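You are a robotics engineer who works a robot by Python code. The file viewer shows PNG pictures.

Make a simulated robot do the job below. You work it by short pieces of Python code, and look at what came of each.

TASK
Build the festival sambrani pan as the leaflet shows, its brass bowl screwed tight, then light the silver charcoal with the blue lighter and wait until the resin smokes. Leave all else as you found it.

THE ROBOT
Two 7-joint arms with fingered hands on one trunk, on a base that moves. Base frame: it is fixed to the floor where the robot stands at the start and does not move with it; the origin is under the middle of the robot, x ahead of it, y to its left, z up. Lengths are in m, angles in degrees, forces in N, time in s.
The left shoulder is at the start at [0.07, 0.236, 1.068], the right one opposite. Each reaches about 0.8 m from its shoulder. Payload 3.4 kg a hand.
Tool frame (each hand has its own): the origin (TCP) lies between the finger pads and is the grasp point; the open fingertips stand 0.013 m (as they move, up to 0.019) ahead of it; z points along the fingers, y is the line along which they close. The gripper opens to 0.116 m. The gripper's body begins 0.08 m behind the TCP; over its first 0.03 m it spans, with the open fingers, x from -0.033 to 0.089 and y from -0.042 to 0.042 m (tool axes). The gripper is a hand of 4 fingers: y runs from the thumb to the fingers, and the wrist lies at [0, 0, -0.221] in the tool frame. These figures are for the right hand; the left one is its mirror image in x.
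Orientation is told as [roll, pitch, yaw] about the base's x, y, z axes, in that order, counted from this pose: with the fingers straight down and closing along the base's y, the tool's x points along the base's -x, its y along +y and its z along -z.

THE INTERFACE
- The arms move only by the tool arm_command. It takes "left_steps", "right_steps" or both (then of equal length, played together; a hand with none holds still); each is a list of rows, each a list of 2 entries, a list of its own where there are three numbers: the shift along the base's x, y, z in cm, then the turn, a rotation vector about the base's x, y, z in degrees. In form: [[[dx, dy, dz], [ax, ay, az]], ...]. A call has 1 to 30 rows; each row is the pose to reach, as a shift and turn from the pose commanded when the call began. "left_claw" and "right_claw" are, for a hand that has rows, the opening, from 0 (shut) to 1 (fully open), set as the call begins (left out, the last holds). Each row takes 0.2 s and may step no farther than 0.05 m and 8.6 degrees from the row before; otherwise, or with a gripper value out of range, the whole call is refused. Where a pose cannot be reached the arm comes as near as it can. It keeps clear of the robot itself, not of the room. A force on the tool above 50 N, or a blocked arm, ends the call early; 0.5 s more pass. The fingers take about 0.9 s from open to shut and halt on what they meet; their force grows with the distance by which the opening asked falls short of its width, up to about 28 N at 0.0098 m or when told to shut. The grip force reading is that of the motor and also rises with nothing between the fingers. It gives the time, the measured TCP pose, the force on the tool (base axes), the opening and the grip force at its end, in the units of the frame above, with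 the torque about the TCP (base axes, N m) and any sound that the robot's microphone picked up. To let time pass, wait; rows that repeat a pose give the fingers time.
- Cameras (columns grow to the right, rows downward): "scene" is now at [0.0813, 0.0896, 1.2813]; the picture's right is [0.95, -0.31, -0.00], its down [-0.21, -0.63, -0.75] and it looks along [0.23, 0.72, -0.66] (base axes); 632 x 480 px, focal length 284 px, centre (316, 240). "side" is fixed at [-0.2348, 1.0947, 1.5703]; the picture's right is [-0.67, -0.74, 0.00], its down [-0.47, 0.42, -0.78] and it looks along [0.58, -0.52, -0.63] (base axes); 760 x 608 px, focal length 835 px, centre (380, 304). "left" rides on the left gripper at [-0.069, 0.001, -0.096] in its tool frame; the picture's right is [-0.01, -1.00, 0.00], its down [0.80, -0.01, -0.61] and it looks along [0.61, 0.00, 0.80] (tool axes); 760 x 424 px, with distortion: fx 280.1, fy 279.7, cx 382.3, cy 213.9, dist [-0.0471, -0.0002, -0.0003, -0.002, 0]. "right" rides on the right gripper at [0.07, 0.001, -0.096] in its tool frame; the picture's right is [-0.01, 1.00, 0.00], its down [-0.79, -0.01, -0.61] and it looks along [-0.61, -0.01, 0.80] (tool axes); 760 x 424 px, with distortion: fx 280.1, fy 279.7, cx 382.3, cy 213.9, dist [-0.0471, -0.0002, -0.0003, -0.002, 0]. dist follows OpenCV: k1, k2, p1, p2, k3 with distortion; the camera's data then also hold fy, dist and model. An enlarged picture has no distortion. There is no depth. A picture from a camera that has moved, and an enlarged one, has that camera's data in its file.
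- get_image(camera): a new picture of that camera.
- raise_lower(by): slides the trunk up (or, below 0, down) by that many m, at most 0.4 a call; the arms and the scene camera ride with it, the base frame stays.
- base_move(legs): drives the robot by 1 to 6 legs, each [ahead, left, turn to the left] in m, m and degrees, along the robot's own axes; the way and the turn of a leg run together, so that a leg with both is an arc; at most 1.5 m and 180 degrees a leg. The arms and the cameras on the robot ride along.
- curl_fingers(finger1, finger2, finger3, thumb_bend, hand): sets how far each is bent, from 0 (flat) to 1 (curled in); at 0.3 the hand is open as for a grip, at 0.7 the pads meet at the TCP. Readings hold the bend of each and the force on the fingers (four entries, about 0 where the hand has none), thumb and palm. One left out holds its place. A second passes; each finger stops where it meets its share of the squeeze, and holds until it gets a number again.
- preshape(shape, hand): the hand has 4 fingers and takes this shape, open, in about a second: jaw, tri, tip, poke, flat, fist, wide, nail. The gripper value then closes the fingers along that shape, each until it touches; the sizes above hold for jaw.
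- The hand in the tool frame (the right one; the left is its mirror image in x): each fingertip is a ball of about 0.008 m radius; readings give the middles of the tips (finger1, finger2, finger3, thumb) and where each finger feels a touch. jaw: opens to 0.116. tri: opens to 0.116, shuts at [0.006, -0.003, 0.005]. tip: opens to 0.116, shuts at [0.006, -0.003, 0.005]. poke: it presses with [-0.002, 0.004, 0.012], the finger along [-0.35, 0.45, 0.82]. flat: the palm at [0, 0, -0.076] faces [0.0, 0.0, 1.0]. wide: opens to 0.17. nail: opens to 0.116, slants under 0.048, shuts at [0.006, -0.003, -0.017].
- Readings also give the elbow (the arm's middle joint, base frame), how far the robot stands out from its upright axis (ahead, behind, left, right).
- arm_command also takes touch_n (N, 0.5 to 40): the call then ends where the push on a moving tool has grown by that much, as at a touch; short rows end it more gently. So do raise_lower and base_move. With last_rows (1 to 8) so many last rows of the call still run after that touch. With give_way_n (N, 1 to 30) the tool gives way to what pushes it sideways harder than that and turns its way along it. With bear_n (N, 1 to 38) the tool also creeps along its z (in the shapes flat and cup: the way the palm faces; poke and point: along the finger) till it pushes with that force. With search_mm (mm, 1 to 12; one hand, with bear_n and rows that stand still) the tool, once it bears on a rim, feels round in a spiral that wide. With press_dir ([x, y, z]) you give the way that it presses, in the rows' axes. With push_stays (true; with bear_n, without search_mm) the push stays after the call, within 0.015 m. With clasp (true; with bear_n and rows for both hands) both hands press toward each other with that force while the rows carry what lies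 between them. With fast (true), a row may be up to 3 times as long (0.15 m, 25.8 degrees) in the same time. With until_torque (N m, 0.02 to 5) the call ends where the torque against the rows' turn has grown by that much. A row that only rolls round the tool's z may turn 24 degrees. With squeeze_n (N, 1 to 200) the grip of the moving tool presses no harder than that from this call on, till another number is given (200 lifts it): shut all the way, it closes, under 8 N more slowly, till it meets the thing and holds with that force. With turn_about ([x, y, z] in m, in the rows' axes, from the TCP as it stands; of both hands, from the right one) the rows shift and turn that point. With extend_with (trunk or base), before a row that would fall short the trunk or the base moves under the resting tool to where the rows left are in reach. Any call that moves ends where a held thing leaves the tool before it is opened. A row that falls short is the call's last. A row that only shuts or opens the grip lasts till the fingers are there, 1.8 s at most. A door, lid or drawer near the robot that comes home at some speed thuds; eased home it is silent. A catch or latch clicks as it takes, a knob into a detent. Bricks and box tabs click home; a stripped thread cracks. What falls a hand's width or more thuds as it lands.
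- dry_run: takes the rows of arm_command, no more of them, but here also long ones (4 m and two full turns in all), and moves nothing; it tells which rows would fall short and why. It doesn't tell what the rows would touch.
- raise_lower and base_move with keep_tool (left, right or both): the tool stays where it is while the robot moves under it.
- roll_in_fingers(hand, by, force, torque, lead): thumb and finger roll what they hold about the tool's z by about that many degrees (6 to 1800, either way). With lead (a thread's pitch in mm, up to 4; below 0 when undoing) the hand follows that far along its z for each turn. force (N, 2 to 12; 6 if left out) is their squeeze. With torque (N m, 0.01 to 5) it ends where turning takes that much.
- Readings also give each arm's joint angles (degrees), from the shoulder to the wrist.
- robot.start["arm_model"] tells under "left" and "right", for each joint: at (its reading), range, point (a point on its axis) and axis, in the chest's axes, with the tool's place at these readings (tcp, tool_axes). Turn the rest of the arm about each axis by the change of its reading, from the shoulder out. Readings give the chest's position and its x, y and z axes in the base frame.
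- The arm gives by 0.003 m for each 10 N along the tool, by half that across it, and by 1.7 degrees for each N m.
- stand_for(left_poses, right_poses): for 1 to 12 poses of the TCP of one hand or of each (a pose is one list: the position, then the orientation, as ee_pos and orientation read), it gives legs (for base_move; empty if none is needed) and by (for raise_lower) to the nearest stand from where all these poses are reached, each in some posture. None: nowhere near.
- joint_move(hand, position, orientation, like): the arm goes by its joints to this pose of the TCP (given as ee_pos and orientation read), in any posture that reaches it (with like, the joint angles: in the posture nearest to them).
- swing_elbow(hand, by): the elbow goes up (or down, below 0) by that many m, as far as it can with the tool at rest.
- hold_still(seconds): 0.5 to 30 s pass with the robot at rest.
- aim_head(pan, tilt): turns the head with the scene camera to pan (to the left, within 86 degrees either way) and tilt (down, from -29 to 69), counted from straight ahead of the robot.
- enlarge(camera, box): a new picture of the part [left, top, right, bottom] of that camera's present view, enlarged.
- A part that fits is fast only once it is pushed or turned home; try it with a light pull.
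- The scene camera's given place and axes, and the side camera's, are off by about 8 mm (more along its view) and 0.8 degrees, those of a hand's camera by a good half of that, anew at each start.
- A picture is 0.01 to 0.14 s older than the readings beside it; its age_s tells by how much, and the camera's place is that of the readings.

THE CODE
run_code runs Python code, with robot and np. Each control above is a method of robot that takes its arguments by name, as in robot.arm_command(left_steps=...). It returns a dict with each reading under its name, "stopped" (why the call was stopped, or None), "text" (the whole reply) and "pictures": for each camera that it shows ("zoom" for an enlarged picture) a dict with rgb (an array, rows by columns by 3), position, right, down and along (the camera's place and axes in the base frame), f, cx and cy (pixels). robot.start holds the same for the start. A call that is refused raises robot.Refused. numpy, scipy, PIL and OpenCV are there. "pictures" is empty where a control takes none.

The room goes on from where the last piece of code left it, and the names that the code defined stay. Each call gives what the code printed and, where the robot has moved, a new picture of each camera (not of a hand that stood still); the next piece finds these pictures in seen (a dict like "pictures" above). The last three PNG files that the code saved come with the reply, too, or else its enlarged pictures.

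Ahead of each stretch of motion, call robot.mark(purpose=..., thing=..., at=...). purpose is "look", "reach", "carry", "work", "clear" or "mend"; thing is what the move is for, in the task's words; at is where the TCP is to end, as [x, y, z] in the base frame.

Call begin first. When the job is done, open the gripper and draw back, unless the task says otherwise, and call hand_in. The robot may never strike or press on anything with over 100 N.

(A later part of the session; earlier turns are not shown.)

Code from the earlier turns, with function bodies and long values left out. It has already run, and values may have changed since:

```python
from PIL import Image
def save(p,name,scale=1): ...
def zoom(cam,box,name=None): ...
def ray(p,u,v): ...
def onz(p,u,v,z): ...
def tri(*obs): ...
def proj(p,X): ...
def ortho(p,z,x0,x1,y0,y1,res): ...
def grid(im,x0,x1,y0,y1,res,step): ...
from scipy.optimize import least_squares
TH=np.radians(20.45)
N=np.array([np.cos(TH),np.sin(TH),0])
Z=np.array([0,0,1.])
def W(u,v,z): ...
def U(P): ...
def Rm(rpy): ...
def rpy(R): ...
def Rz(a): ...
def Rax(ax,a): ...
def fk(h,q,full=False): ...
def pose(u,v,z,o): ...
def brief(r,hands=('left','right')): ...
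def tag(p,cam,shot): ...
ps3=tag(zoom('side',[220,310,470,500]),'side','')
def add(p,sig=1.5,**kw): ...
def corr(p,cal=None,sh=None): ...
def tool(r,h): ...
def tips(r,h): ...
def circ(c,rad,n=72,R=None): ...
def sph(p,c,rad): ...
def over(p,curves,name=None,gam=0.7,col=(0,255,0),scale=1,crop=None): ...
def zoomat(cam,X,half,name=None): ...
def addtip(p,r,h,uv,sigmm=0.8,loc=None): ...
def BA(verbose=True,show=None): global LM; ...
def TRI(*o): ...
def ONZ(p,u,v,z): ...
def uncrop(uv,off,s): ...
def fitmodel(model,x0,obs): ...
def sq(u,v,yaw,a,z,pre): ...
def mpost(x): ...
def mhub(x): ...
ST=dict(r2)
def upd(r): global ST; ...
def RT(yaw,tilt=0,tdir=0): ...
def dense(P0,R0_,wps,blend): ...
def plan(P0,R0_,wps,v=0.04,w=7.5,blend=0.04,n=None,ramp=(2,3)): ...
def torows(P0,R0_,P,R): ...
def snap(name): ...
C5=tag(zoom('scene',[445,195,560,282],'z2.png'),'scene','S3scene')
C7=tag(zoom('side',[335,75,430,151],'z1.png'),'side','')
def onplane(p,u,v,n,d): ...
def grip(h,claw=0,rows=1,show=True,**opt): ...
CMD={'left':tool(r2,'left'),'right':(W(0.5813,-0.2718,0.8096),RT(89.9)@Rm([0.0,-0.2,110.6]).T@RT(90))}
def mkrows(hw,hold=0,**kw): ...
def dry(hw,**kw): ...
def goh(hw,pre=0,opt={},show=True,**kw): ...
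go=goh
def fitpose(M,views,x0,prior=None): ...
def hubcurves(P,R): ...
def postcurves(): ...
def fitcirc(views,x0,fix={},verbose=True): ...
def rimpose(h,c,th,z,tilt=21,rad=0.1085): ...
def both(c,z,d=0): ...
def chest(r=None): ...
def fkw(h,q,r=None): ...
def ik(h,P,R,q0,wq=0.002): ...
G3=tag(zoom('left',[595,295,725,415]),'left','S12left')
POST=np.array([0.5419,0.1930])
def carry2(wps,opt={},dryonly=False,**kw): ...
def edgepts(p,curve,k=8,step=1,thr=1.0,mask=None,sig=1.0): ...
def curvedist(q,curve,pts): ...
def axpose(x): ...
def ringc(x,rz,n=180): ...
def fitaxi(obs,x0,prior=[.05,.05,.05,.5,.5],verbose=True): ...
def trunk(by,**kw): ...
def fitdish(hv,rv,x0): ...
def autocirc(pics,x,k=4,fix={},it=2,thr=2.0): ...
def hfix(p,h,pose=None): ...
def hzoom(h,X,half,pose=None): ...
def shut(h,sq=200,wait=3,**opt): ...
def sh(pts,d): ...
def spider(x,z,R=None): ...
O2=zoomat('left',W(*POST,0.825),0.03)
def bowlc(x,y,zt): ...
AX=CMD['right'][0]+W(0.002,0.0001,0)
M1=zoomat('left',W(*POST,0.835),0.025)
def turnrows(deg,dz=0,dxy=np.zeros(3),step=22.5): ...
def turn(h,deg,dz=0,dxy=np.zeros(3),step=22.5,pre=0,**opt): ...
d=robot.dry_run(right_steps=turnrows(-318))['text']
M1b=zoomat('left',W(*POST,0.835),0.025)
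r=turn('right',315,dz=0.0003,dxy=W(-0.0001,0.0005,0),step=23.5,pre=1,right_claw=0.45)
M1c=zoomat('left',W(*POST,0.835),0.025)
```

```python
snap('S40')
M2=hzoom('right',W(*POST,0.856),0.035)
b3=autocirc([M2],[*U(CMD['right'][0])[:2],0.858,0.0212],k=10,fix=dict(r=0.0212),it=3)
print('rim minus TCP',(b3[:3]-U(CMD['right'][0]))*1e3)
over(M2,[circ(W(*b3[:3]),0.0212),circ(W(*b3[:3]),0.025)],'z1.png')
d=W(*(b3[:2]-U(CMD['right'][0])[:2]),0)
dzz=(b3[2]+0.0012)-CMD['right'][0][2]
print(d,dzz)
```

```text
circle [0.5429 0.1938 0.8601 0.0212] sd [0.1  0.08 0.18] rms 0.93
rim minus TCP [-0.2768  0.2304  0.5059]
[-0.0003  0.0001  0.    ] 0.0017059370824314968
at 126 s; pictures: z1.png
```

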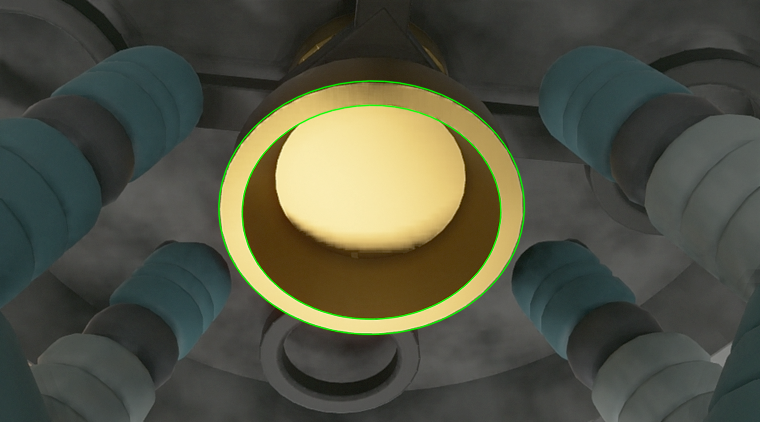

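```python
for k in range(3):
    r=turn('right',-318,dz=-0.0011,step=23.5,pre=3,right_claw=0,squeeze_n=15,until_torque=0.25)
    if r['stopped'] or np.linalg.norm(r['right_ft_force'])>10: break
    r=turn('right',318,dz=0.0003,step=23.5,pre=1,right_claw=0.45)
    if r['stopped']: break
M1d=zoomat('left',W(*POST,0.835),0.025)
Image.fromarray(np.vstack([over(p,[],gam=0.5) for p in (M1c,M1d)])).save('z1.png')
```

```text
t 130.9 stopped: None base [0.1302, 0.0803, 20.7] chest z 1.1277
  right U [0.5419 0.1924 0.856 ] rpy [0.0, -0.5, -153.7] F [0.7, 4.6, 0.0] Tq [0.02, 0.02, 0.01] w 0.0305 gf 15.2 ff [13.3, 13.9, 14.3, 0.1, 16.5, 0.0] q [66.2, -17.3, -73.4, 67.1, 59.5, -101.3, 162.2]
  >> ["right joints allow a turn about the tool's z of: [10.0, -330.0]"]
   turned q7 314.2 touch [[0.0151, 0.0187, 0.0037], [-0.0163, 0.0196, 0.0042], [-0.0148, -0.0191, 0.0038], [0.016, -0.0168, 0.0039]]
t 136.0 stopped: None base [0.1301, 0.0803, 20.7] chest z 1.1257
  right U [0.5417 0.1936 0.8567] rpy [0.4, -0.2, 164.4] F [0.5, -0.4, -0.3] Tq [-0.01, 0.01, 0.01] w 0.0526 gf 0.1 ff [0.0, 0.0, 0.0, 0.0, 0.1, 0.1] q [82.2, -15.5, -90.5, 66.7, 82.8, -88.7, -151.5]
  >> ["right joints allow a turn about the tool's z of: [330.0, -20.0]"]
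   turned q7 -313.7 touch None
t 141.2 stopped: None base [0.1301, 0.0803, 20.7] chest z 1.1289
  right U [0.5426 0.1937 0.8544] rpy [0.1, 0.0, -153.5] F [-2.2, 0.0, 0.3] Tq [-0.02, 0.03, 0.02] w 0.0311 gf 14.2 ff [12.5, 15.2, 12.8, 0.0, 14.7, 0.0] q [66.2, -17.3, -73.7, 67.1, 59.4, -101.1, 162.1]
  >> ["right joints allow a turn about the tool's z of: [10.0, -330.0]"]
   turned q7 313.6 touch [[0.0147, 0.0173, 0.0044], [-0.0164, 0.0174, 0.0048], [-0.0149, -0.0189, 0.0036], [0.0166, -0.0178, 0.0038]]
t 145.7 stopped: None base [0.1301, 0.0803, 20.7] chest z 1.1286
  right U [0.5429 0.1931 0.8549] rpy [0.3, -0.1, 164.7] F [0.1, 0.7, -0.3] Tq [-0.01, -0.04, 0.02] w 0.0528 gf 0.0 ff [0.0, 0.0, 0.1, 0.0, 0.1, 0.0] q [81.5, -15.3, -90.5, 66.9, 81.9, -88.5, -151.7]
  >> ["right joints allow a turn about the tool's z of: [330.0, -20.0]"]
   turned q7 -313.8 touch None
t 150.5 stopped: None base [0.1302, 0.0802, 20.7] chest z 1.1278
  right U [0.5442 0.1942 0.8559] rpy [0.3, -0.4, -153.2] F [1.1, 2.4, 0.6] Tq [-0.03, -0.02, 0.05] w 0.0324 gf 15.3 ff [12.7, 15.0, 13.5, 0.1, 15.5, 0.1] q [66.9, -17.1, -74.5, 66.8, 60.7, -100.5, 162.0]
  >> ["right joints allow a turn about the tool's z of: [10.0, -330.0]"]
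   turned q7 313.7 touch [[0.0153, 0.0186, 0.0044], [-0.0155, 0.0197, 0.0041], [-0.0159, -0.0205, 0.0037], [0.0165, -0.0198, 0.004]]
t 155.1 stopped: None base [0.1301, 0.0803, 20.7] chest z 1.1273
  right U [0.5437 0.1924 0.8551] rpy [0.3, 0.0, 164.7] F [0.2, 0.0, 0.1] Tq [0.0, 0.02, 0.02] w 0.0522 gf 0.0 ff [0.0, 0.0, 0.0, 0.0, 0.0, 0.0] q [82.1, -15.2, -90.8, 67.2, 82.5, -88.4, -151.7]
  >> ["right joints allow a turn about the tool's z of: [330.0, -20.0]"]
   turned q7 -313.7 touch None
at 155 s; pictures: scene, side, z1.png
```

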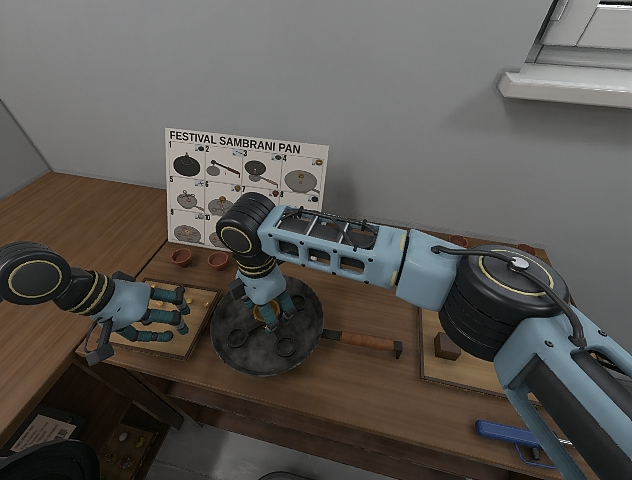

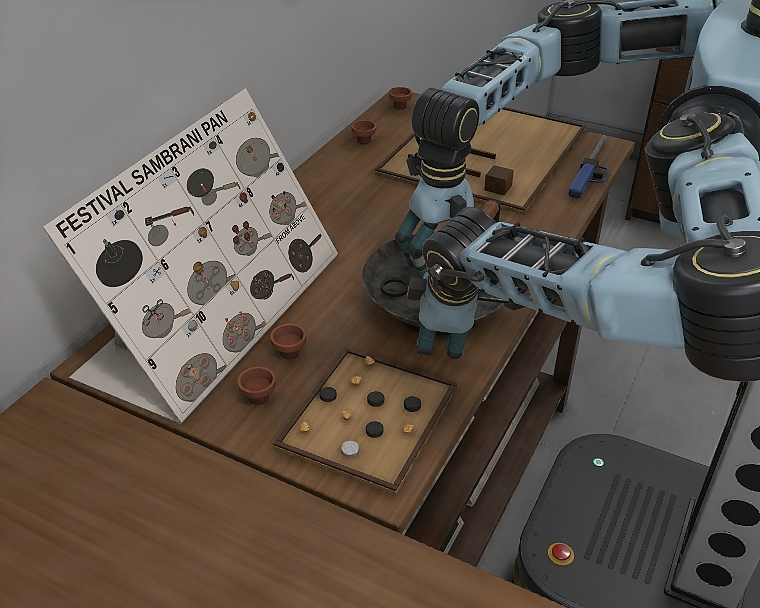

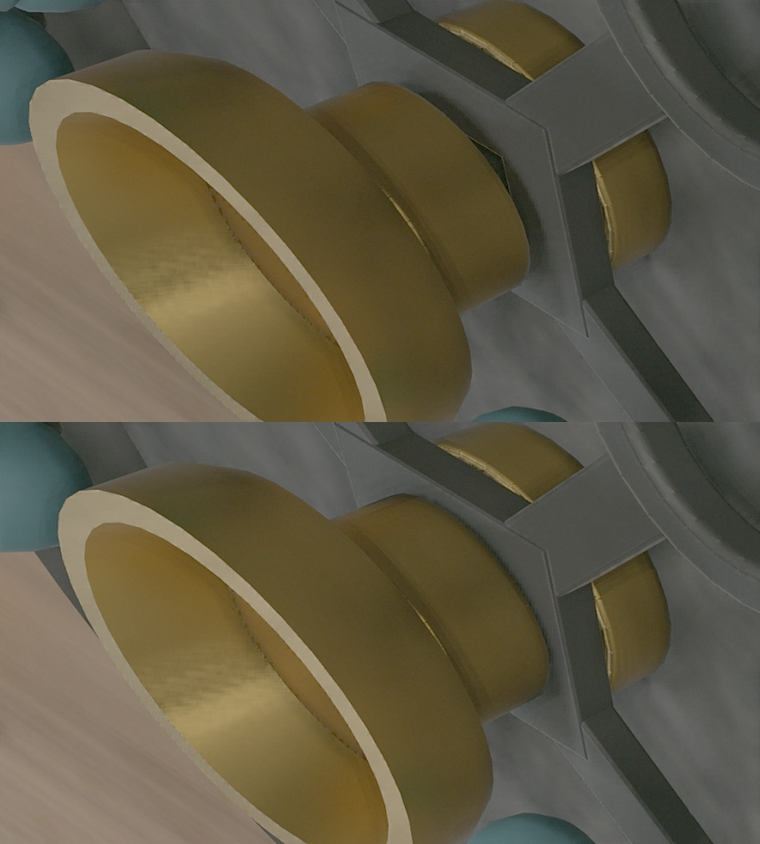

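```python
snap('S41')
def reg(p,X,uv):
    """shift a picture's camera so that known points fall on their pixels"""
    q=corr(p);q['cam']='fix';q['shot']='none';p0=np.array(q['position'])
    def f(d):
        q['position']=p0+d;return np.concatenate([(proj(q,X)-np.array(uv)).ravel()/1.5,d/0.001])
    s=least_squares(f,np.zeros(3),x_scale=0.001);q['position']=p0+s.x;print('reg',np.round(s.x*1e3,1),np.round(s.fun[:-3]*1.5,1));return q
O2r=reg(O2,[W(*POST,0.8355)],[(334,252)])
hubpts=[onz(O2r,*uv,0.823) for uv in [(290,68),(470,180),(507,357)]];print([np.round((U(a)[:2]-POST)*1e3,1) for a in hubpts])
for p,pts in ((M1,[(373,86),(520,254)]),(M1d,[(405,73),(550,232)])):
    q=reg(p,hubpts,[(334,2),(548,127),(587,336)])
    fitcirc([(q,pts)],[*POST,0.825,0.014],fix=dict(u=POST[0],v=POST[1],r=0.0138))
```

```text
reg [-0.6 -0.7 -0.6] [ 0.1 -0.4]
[array([-15.4, -17.9]), array([-16.4,  15.1]), array([16.8, 17. ])]
reg [-0.2  0.9  0.5] [ 1.5 -3.4 -2.6  2.7  1.5  1.1]
circle [0.5419 0.193  0.8287 0.0138] sd [0.24] rms 0.8
reg [-0.2  0.9  0.4] [ 1.5 -3.4 -2.6  2.7  1.5  1. ]
circle [0.5419 0.193  0.8238 0.0138] sd [0.25] rms 1.16
at 155 s; pictures: none, as the robot has not moved
```

```python
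ang=np.cumsum([0,0,0,11,22,22,22,22,20,16,12]+[9]*19);print(ang[-1])
rows=[[[0,0,float(-0.11*a/318)],[0,0,float(-a)]] for a in ang]
y0=ST['right_orientation'][2];q70=ST['right_joint angles'][6]
r=upd(robot.arm_command(right_steps=rows,right_claw=0,squeeze_n=10,until_torque=0.2));brief(r,['right']);print(r['right_joint angles'][6]-q70,r.get('right_touch'))
M1e=zoomat('left',W(*POST,0.835),0.025)
Image.fromarray(np.vstack([over(p,[],gam=0.5) for p in (M1d,M1e)])).save('z1.png')
```

```text
318
t 161.3 stopped: stopped in row 25 (right hand): the torque grew by the amount asked; the commanded pose is now the measured one base [0.1301, 0.0803, 20.7] chest z 1.1285
  right U [0.5443 0.1931 0.8546] rpy [-0.1, 0.0, -97.4] F [-0.7, 3.5, 0.3] Tq [0.04, 0.01, -0.07] w 0.0313 gf 9.8 ff [8.9, 10.2, 11.4, 0.1, 10.5, 0.0] q [71.1, -16.1, -79.1, 67.0, 66.8, -97.0, 107.9]
  >> ["right joints allow a turn about the tool's z of: [70.0, -280.0]", 'stopped in row 25 (right hand): the torque grew by the amount asked; the commanded pose is now the measured one']
259.6 [[0.0153, 0.0186, 0.0038], [-0.0165, 0.0183, 0.0041], [-0.0165, -0.0212, 0.0052], [0.0153, -0.0191, 0.0044]]
at 161 s; pictures: scene, right, side, z1.png
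```

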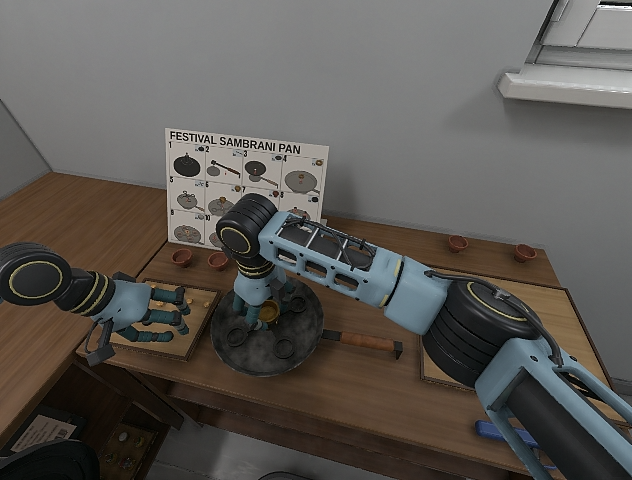

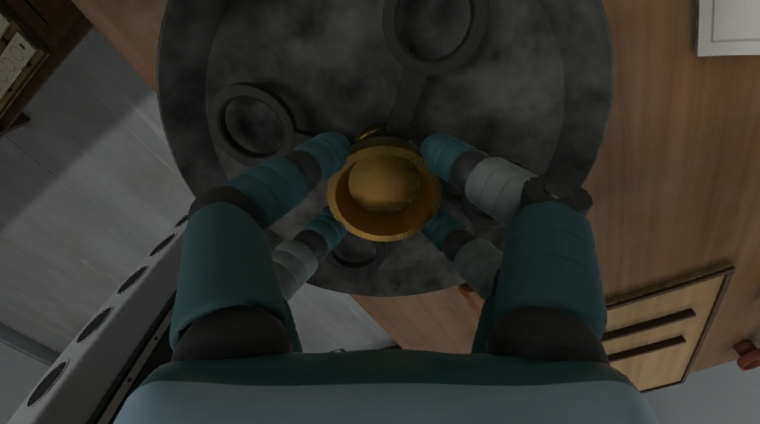

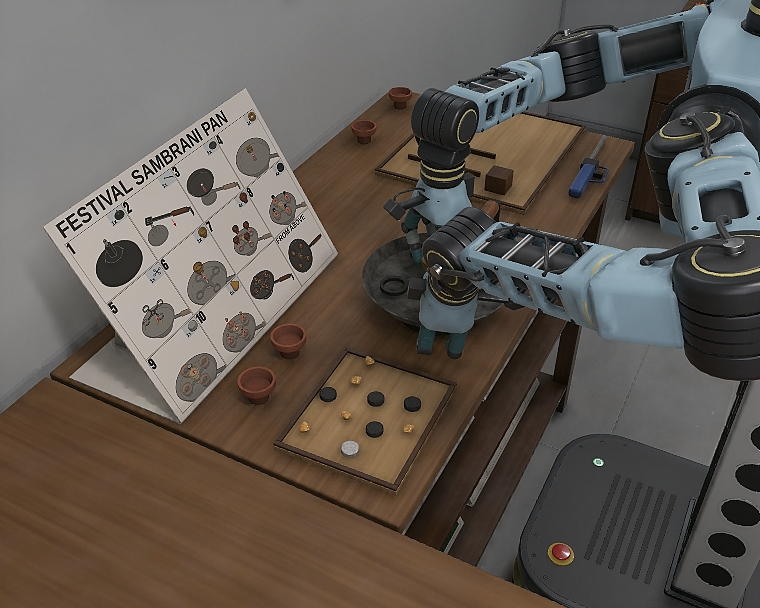

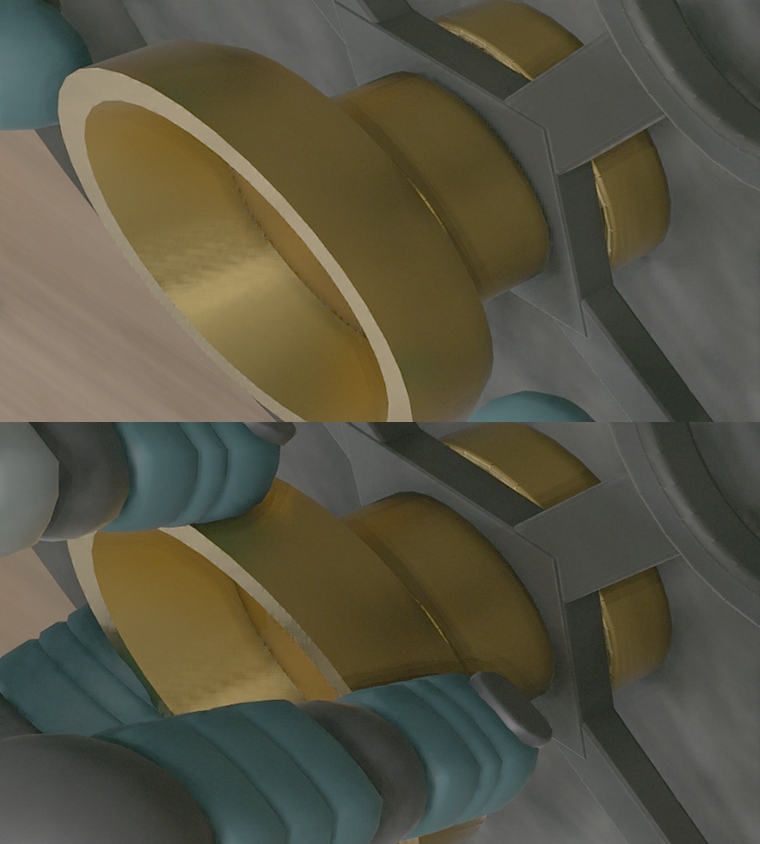

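```python
snap('S42')
Hh0=zoomat('scene',W(0.553,-0.05,0.80),0.05)
CMD['right']=tool(ST,'right')
def tighten(deg,step,tq,sq=22):
    y0=ST['right_orientation'][2]
    rows=[[[0,0,0],[0,0,float(-a)]] for a in np.arange(step,deg+.01,step)]
    r=upd(robot.arm_command(right_steps=rows,squeeze_n=sq,until_torque=tq));brief(r,['right']);print('turned',round(y0-r['right_orientation'][2],1),r.get('right_touch'));CMD['right']=tool(r,'right');return r
r=tighten(21,1.5,0.45)
Hh1=zoomat('scene',W(0.553,-0.05,0.80),0.05)
M1f=zoomat('left',W(*POST,0.835),0.025)
Image.fromarray(np.hstack([over(p,[]) for p in (Hh0,Hh1)])).save('z1.png');over(M1f,[],'z2.png',gam=0.5)
```

```text
t 166.4 stopped: None base [0.1301, 0.0803, 20.7] chest z 1.1285
  right U [0.5446 0.193  0.8541] rpy [0.0, -0.3, -117.0] F [1.5, 2.5, -0.2] Tq [-0.05, -0.03, 0.38] w 0.0313 gf 22.3 ff [28.6, 24.8, 26.4, 0.0, 21.0, 0.1] q [69.3, -16.7, -77.1, 66.7, 64.1, -98.5, 126.8]
  >> ["right joints allow a turn about the tool's z of: [40.0, -300.0]"]
turned 19.6 [[0.0155, 0.0179, 0.004], [-0.0148, 0.0197, 0.0041], [-0.0173, -0.0199, 0.0035], [0.0147, -0.0178, 0.0025]]
at 166 s; pictures: scene, right, side, z1.png, z2.png
```

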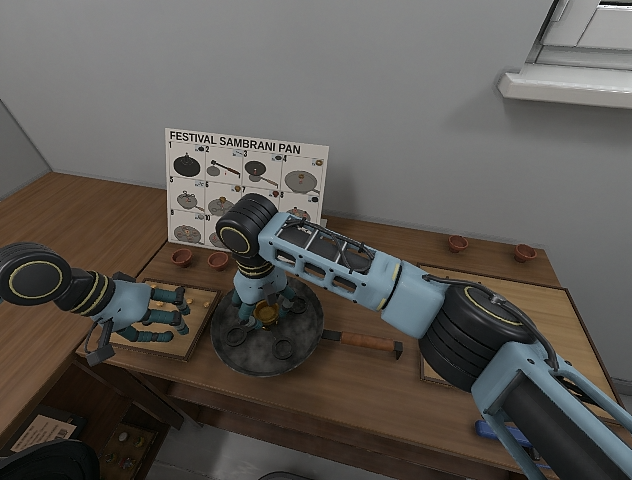

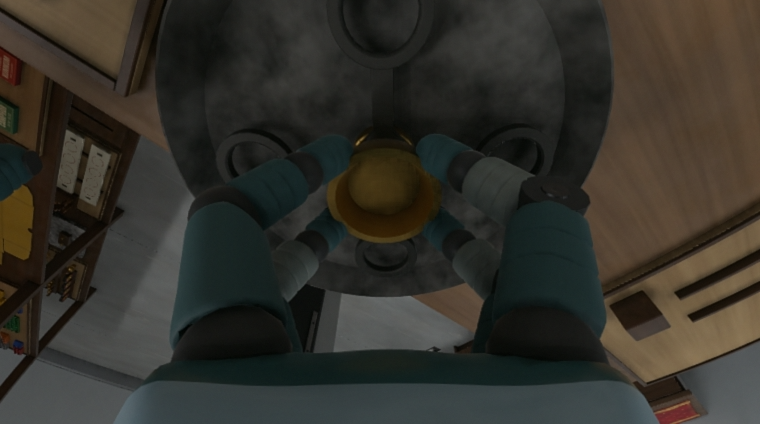

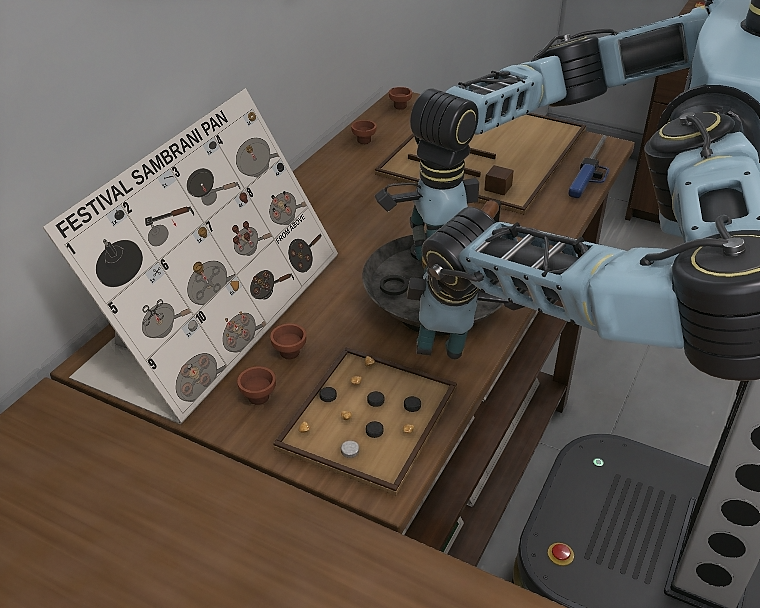

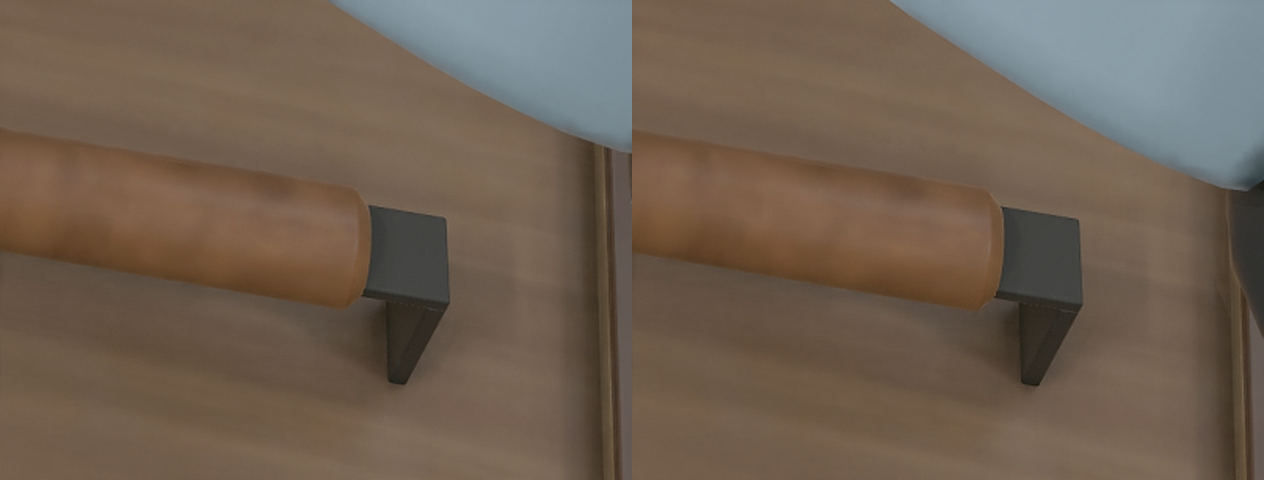

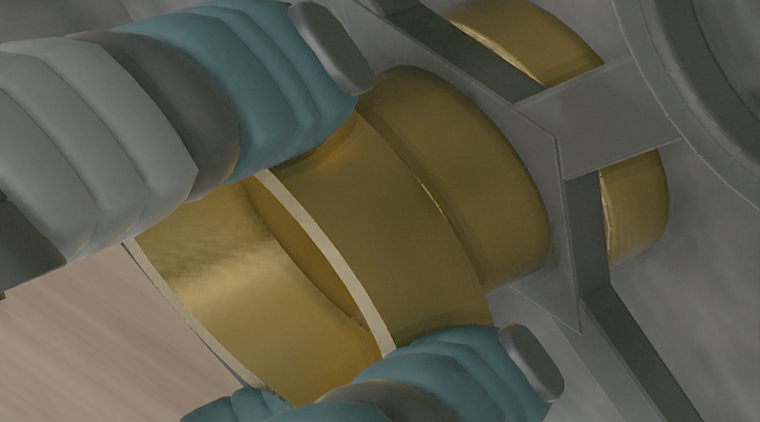

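```python
snap('S43')
r=tighten(15,1.5,0.3,sq=26)
Hh2=zoomat('scene',W(0.553,-0.05,0.80),0.05)
M1g=zoomat('left',W(*POST,0.835),0.025)
Image.fromarray(np.hstack([over(p,[]) for p in (Hh1,Hh2)])).save('z1.png');over(M1g,[],'z2.png',gam=0.5)
```

```text
t 170.2 stopped: None base [0.1301, 0.0802, 20.7] chest z 1.1278
  right U [0.5437 0.1924 0.8541] rpy [0.1, 0.1, -131.9] F [1.0, -1.9, -0.3] Tq [-0.12, 0.04, 0.57] w 0.0311 gf 25.2 ff [37.1, 30.0, 32.2, 0.1, 19.4, 0.1] q [69.0, -16.6, -76.8, 67.1, 63.5, -98.8, 141.7]
  >> ["right joints allow a turn about the tool's z of: [30.0, -310.0]"]
turned 14.9 [[0.0149, 0.0173, 0.0035], [-0.0156, 0.0199, 0.0045], [-0.0171, -0.0206, 0.0044], [0.0156, -0.0171, 0.0032]]
at 170 s; pictures: scene, right, side, z1.png, z2.png
```

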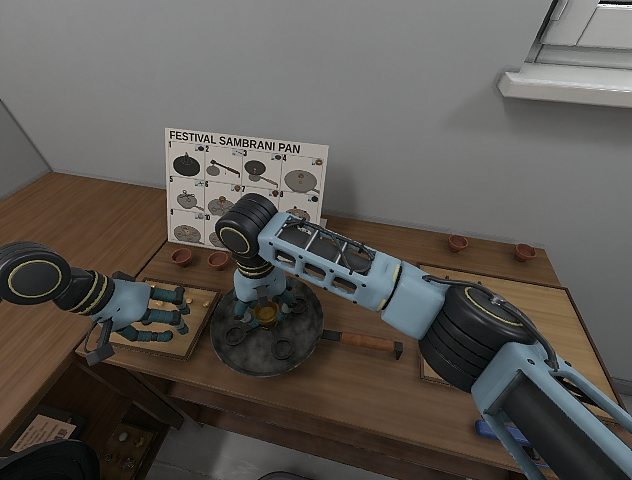

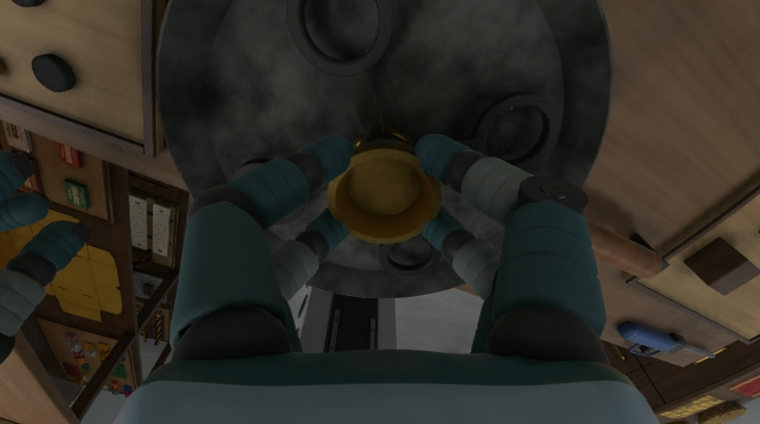

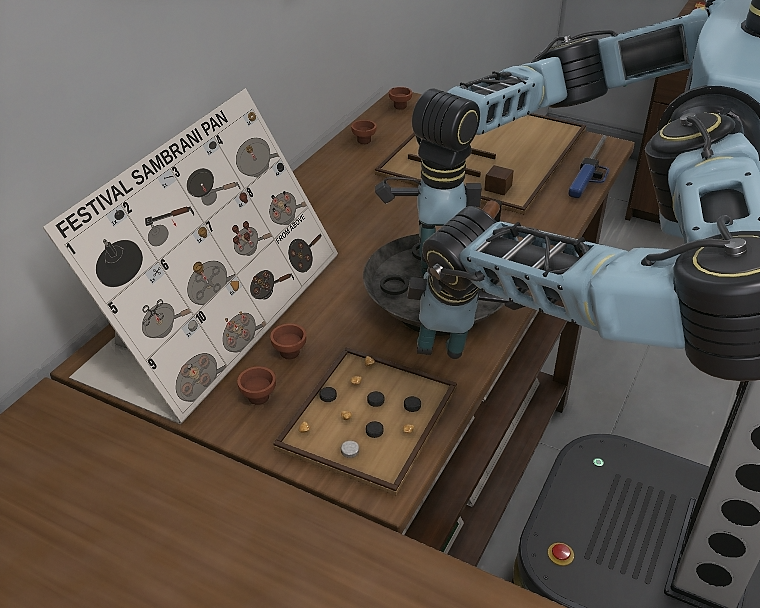

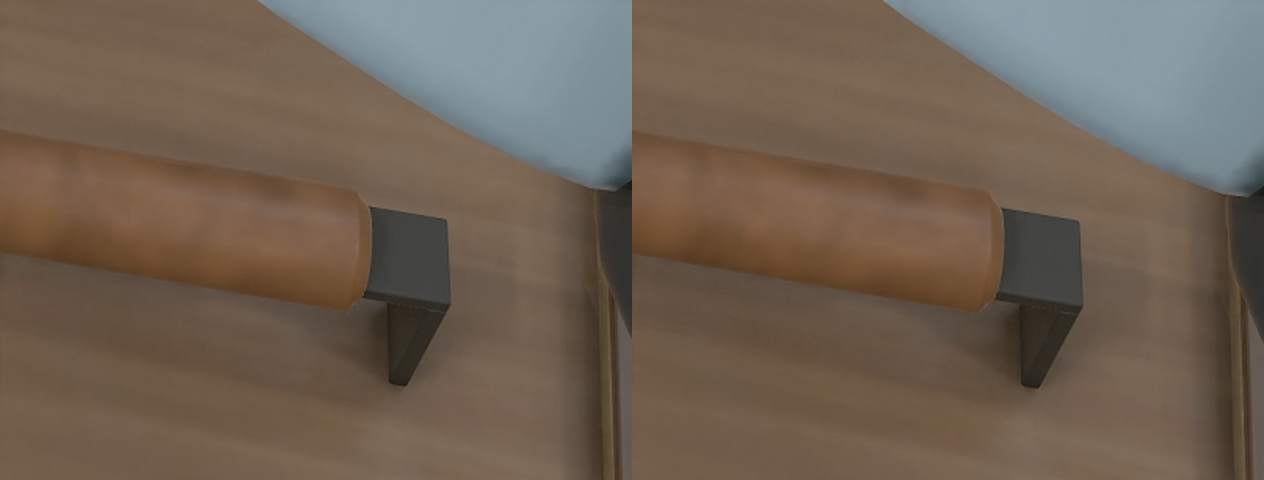

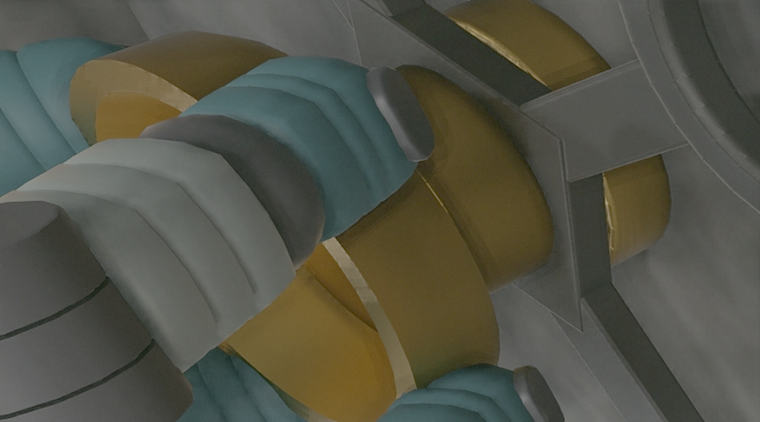

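```python
snap('S44')
r=tighten(16.5,1.5,0.24,sq=28)
Hh3=zoomat('scene',W(0.553,-0.05,0.80),0.05)
M1h=zoomat('left',W(*POST,0.835),0.025)
Image.fromarray(np.hstack([over(p,[]) for p in (Hh2,Hh3)])).save('z1.png');over(M1h,[],'z2.png',gam=0.5)
```

```text
t 175.1 stopped: stopped in row 11 (right hand): the torque grew by the amount asked; the commanded pose is now the measured one base [0.1301, 0.0802, 20.7] chest z 1.1278
  right U [0.5418 0.1932 0.8562] rpy [0.1, -0.4, -145.5] F [-1.8, -0.2, 0.9] Tq [-0.02, 0.0, 0.44] w 0.03 gf 27.4 ff [40.0, 34.1, 36.2, 0.1, 20.1, 0.0] q [67.5, -17.0, -75.0, 66.9, 61.5, -100.2, 154.5]
  >> ["right joints allow a turn about the tool's z of: [20.0, -330.0]", 'stopped in row 11 (right hand): the torque grew by the amount asked; the commanded pose is now the measured one']
turned 13.6 [[0.0145, 0.0166, 0.0025], [-0.0149, 0.0196, 0.0038], [-0.0173, -0.0214, 0.0036], [0.016, -0.0169, 0.0027]]
at 175 s; pictures: scene, right, side, z1.png, z2.png
```

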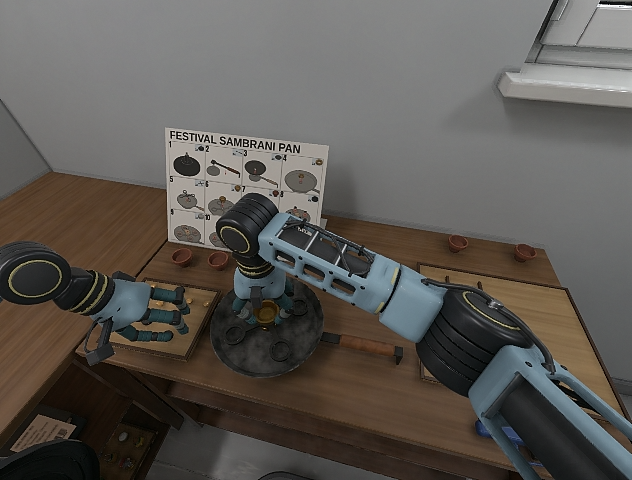

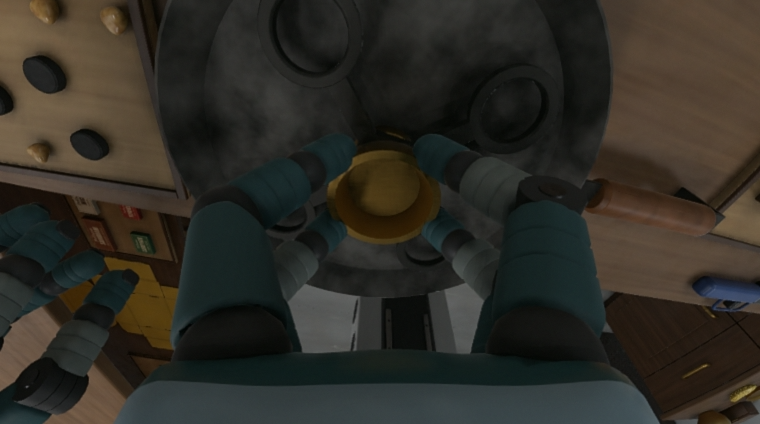

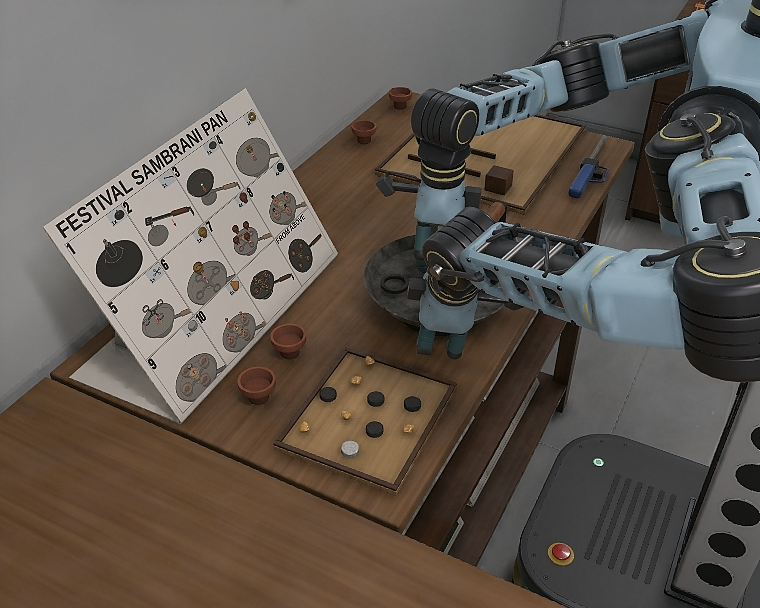

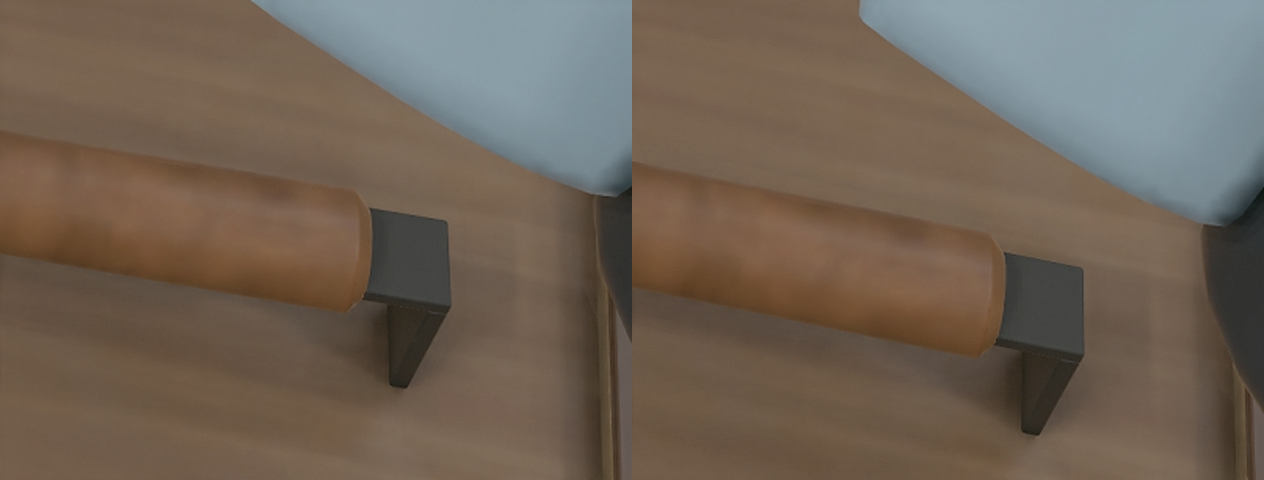

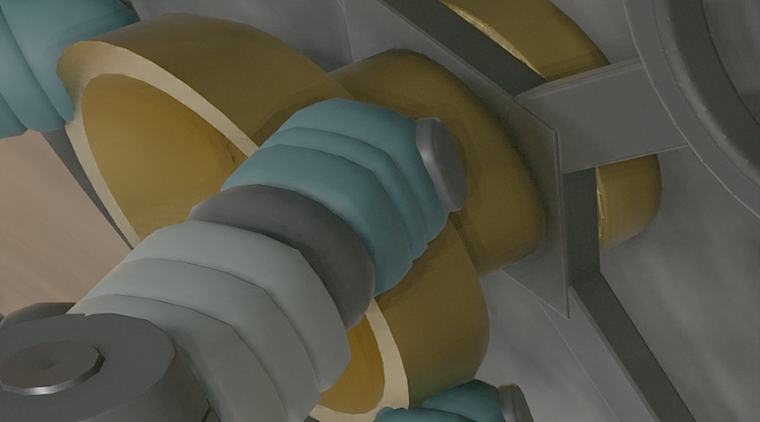

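```python
snap('S45')
k3=fitcirc([(C7,[(132,404),(332,404),(232,359),(232,452)]),(C5,[(60,155),(173,181),(100,132),(135,203)])],[0.8947,-0.2265,0.792,0.025]);k3=autocirc([C7,C5],k3,k=3)
k4=fitcirc([(C7,[(430,135),(618,135),(524,95),(524,176)]),(C5,[(449,203),(575,238),(487,182),(540,258)])],[0.8994,-0.3985,0.792,0.025]);k4=autocirc([C7,C5],k4,k=3)
k2=autocirc([ps3,G3],[0.6849,0.3801,0.792,0.025],k=4);k1=autocirc([ps3,G3],[0.6743,0.4741,0.792,0.025],k=4)
kf=fitcirc([(C7,[(178,520),(289,520),(233,554)])],[*k3[:2],0.759,0.014],fix=dict(u=k3[0],v=k3[1]))
over(C7,[circ(W(*k3[:2],z),rr) for z,rr in [(k3[2],k3[3]),(k3[2]-0.007,k3[3]),(k3[2]-0.016,0.0205),(kf[2],kf[3])]],'z1.png',crop=(110,340,360,570),scale=3)
def pinchpose(c,zc,tilt,tdir,h='right'):
    R=RT(180+tdir,tilt,tdir);return W(c[0],c[1],zc)-R@np.array([-0.019,0,0.0045]),R
g3=pinchpose(k3,k3[2]-0.004,50,0);g4=pinchpose(k4,k4[2]-0.004,55,-16)
P0=CMD['right'][0]
hw={'right':[(P0+0.05*Z,None),(W(0.78,-0.1,0.89),RT(185,30,5)),(g3[0]+0.045*Z,g3[1])],'left':[(W(0.6,0.38,0.88),RT(-145,8,-60)),(W(*k2[:2],0.84),RT(-138.4))]}
dry(hw);dry({'right':hw['right']+[g3,(g3[0]+0.05*Z,None),(g4[0]+0.05*Z,g4[1]),g4]},n=30)
```

```text
circle [ 0.8944 -0.2259  0.7922  0.0249] sd [0.53 0.69 0.54 0.21] rms 0.32
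circle [ 0.8948 -0.2259  0.7922  0.0249] sd [0.18 0.22 0.16 0.06] rms 0.44
circle [ 0.8991 -0.398   0.7922  0.0251] sd [0.6  0.89 0.6  0.22] rms 0.26
circle [ 0.8997 -0.3985  0.7921  0.0249] sd [0.2  0.28 0.18 0.07] rms 0.46
circle [0.686  0.3798 0.7926 0.0249] sd [0.08 0.15 0.11 0.06] rms 1.01
circle [0.6753 0.4744 0.7929 0.025 ] sd [0.09 0.12 0.08 0.07] rms 0.49
circle [ 0.8948 -0.2259  0.7583  0.0144] sd [0.38 0.36] rms 0.59
18 rows: ['every row is in reach'] []
30 rows: ['every row is in reach'] []
at 175 s; pictures: scene, side, z1.png
```

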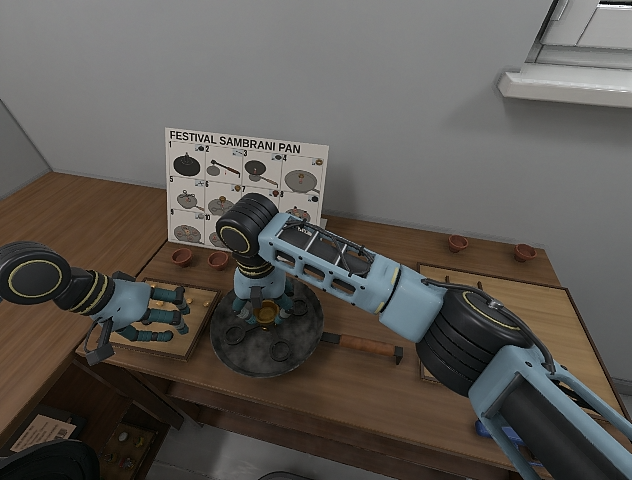

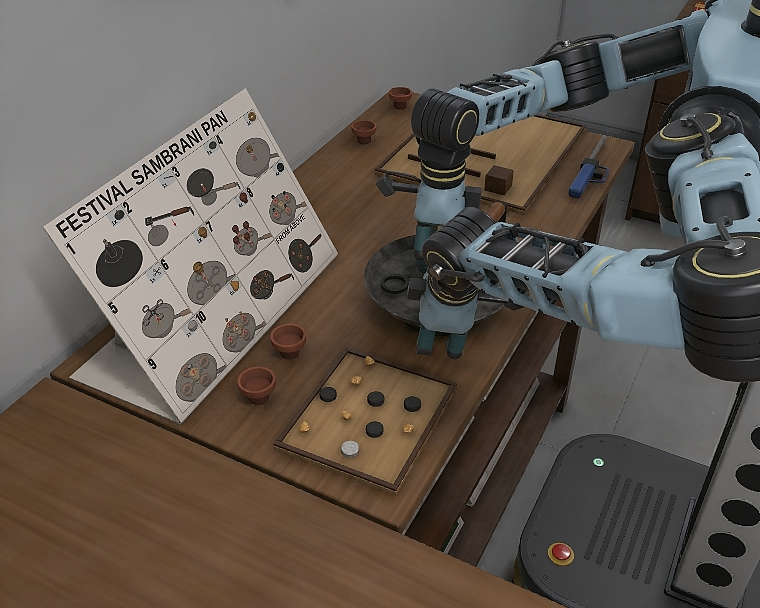

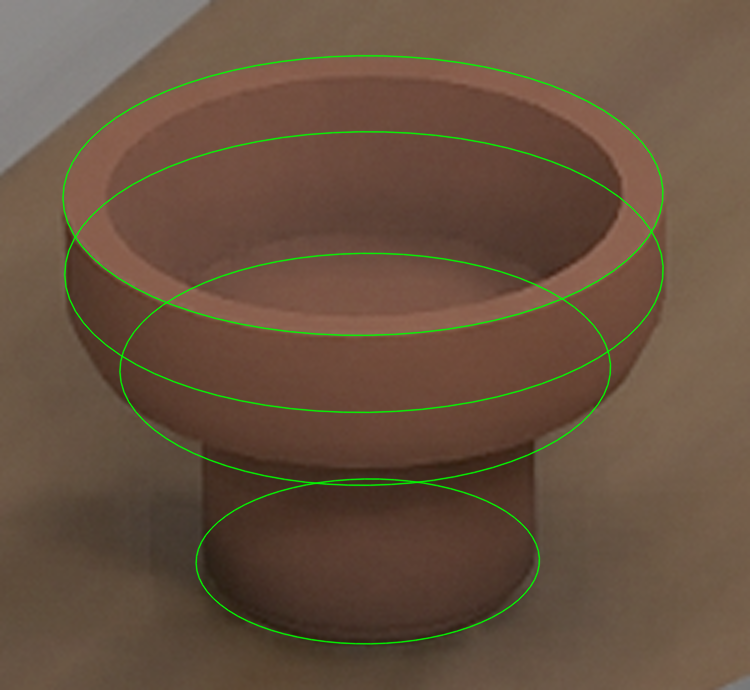

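```python
robot.mark(purpose='reach',thing='clay cups',at=W(*k2[:2],0.793).tolist())
r=go(hw,pre=1,opt=dict(right_claw=0.58,left_claw=0.5),blend=0.025)
```

```text
t 181.1 stopped: None base [0.1301, 0.0803, 20.7] chest z 1.1287
  right U [ 0.9023 -0.2252  0.8504] rpy [-0.9, 50.2, -160.4] F [-0.1, 0.0, 0.6] Tq [-0.02, -0.01, 0.0] w 0.0677 gf 0.0 ff [0.0, 0.0, 0.0, 0.0, 0.0, 0.0] q [63.4, 32.3, -67.6, 60.4, 38.1, -41.2, 129.5]
  left U [0.6874 0.3754 0.8389] rpy [0.1, 0.1, -117.9] F [-0.2, 0.1, -0.9] Tq [0.03, -0.03, -0.01] w 0.0574 gf 0.1 ff [0.0, 0.0, 0.0, 0.0, 0.0, 0.1] q [72.5, 54.3, -76.3, 79.3, 80.0, -87.2, -24.5]
  >> ["left joints allow a turn about the tool's z of: [140.0, -200.0]", "right joints allow a turn about the tool's z of: [110.0, -340.0]"]
   off mm [-1.3  0.7 -0.3] deg [ 0.6 -0.2 -0.2] tips [[0.019, 0.0421, 0.004], [-0.0186, 0.0421, 0.0045], [-0.0189, -0.0418, 0.0052], [0.0193, -0.0417, 0.0043]] touch None
   off mm [ 1.4 -4.4 -1.1] deg [-0.  -0.1  0. ] tips [[-0.0188, 0.0354, 0.0043], [0.0191, 0.0374, 0.0052], [0.0187, -0.0353, 0.0048], [-0.02, -0.0369, 0.0051]] touch None
at 181 s; pictures: scene, right, left, side
```

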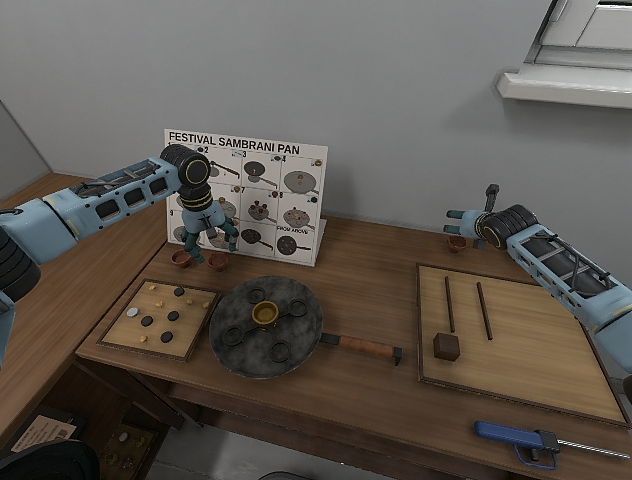

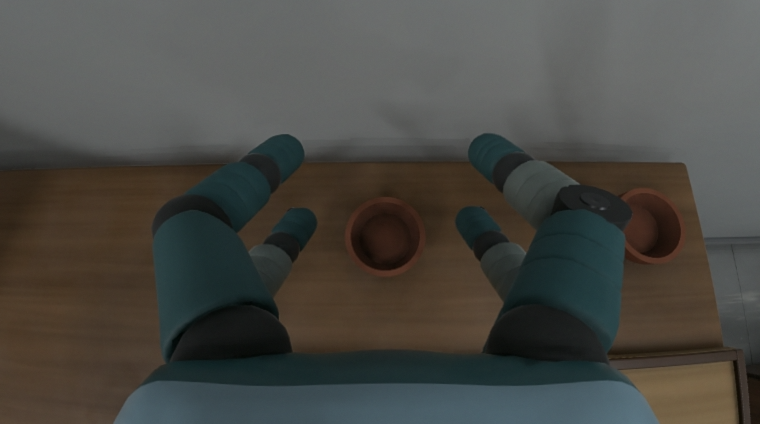

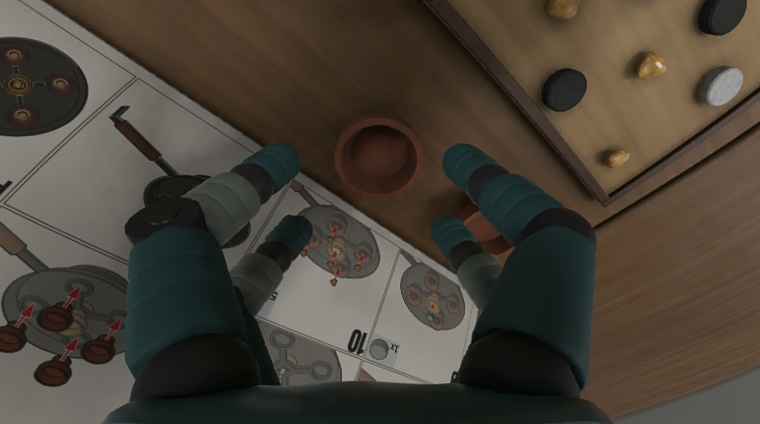

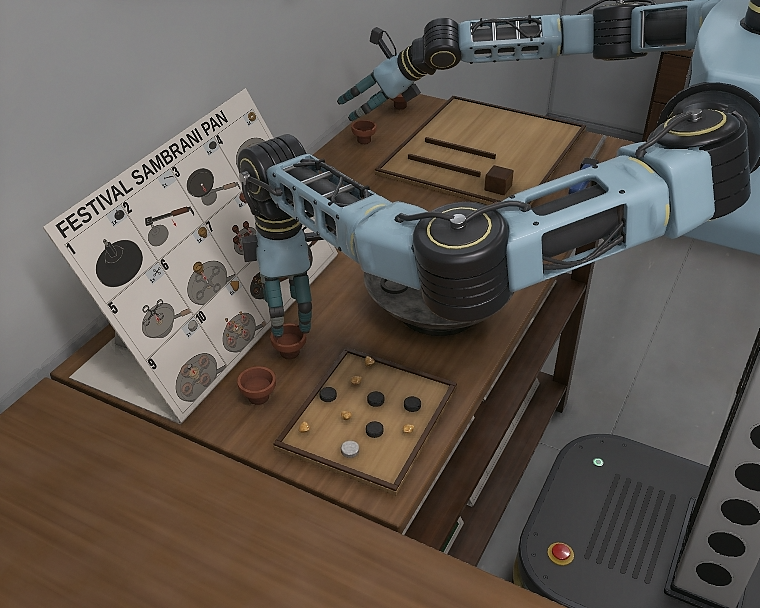

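```python
snap('S46')
CMD['left']=(tool(ST,'left')[0],CMD['left'][1]);CMD['right']=(CMD['right'][0]+W(-0.0007,0.0003,0),Rax(N,0.5)@CMD['right'][1])
Q1=hzoom('left',W(*k2[:3]),0.04);Q2=hzoom('right',W(*k3[:3]),0.04)
def cupfit(p,x0,k=14,r=0.0249,ri=0.0213):
    x=np.array([*x0[:3],r]);
    for kk in (k,6,3):
        e=edgepts(p,circ(W(*x[:3]),r,60),k=kk,thr=1.5);x=fitcirc([(p,e)],x,fix=dict(r=r,z=x0[2]),verbose=False)
    xf=fitcirc([(p,e)],x,fix=dict(r=r))
    return x,xf
a2,a2f=cupfit(Q1,[k2[0],k2[1],0.7925]);a3,a3f=cupfit(Q2,[k3[0],k3[1],0.7922]);print(a2,a3)
Image.fromarray(np.vstack([over(Q1,[circ(W(*a2[:3]),a2[3])]),over(Q2,[circ(W(*a3[:3]),a3[3])])])).save('z1.png')
Q3=zoomat('scene',W(*POST,0.825),0.1)
over(Q3,spider([0.5405,0.194,np.radians(-6)],0.823)+[circ(W(0.5405,0.194,0.8535),0.025)],'z2.png',gam=0.5)
```

```text
circle [0.687  0.3792 0.7928 0.0249] sd [0.1  0.09 0.24] rms 0.2
circle [ 0.8947 -0.2248  0.7952  0.0249] sd [0.12 0.13 0.66] rms 0.18
[0.6871 0.3793 0.7925 0.0249] [ 0.8952 -0.2253  0.7922  0.0249]
at 181 s; pictures: z1.png, z2.png
```

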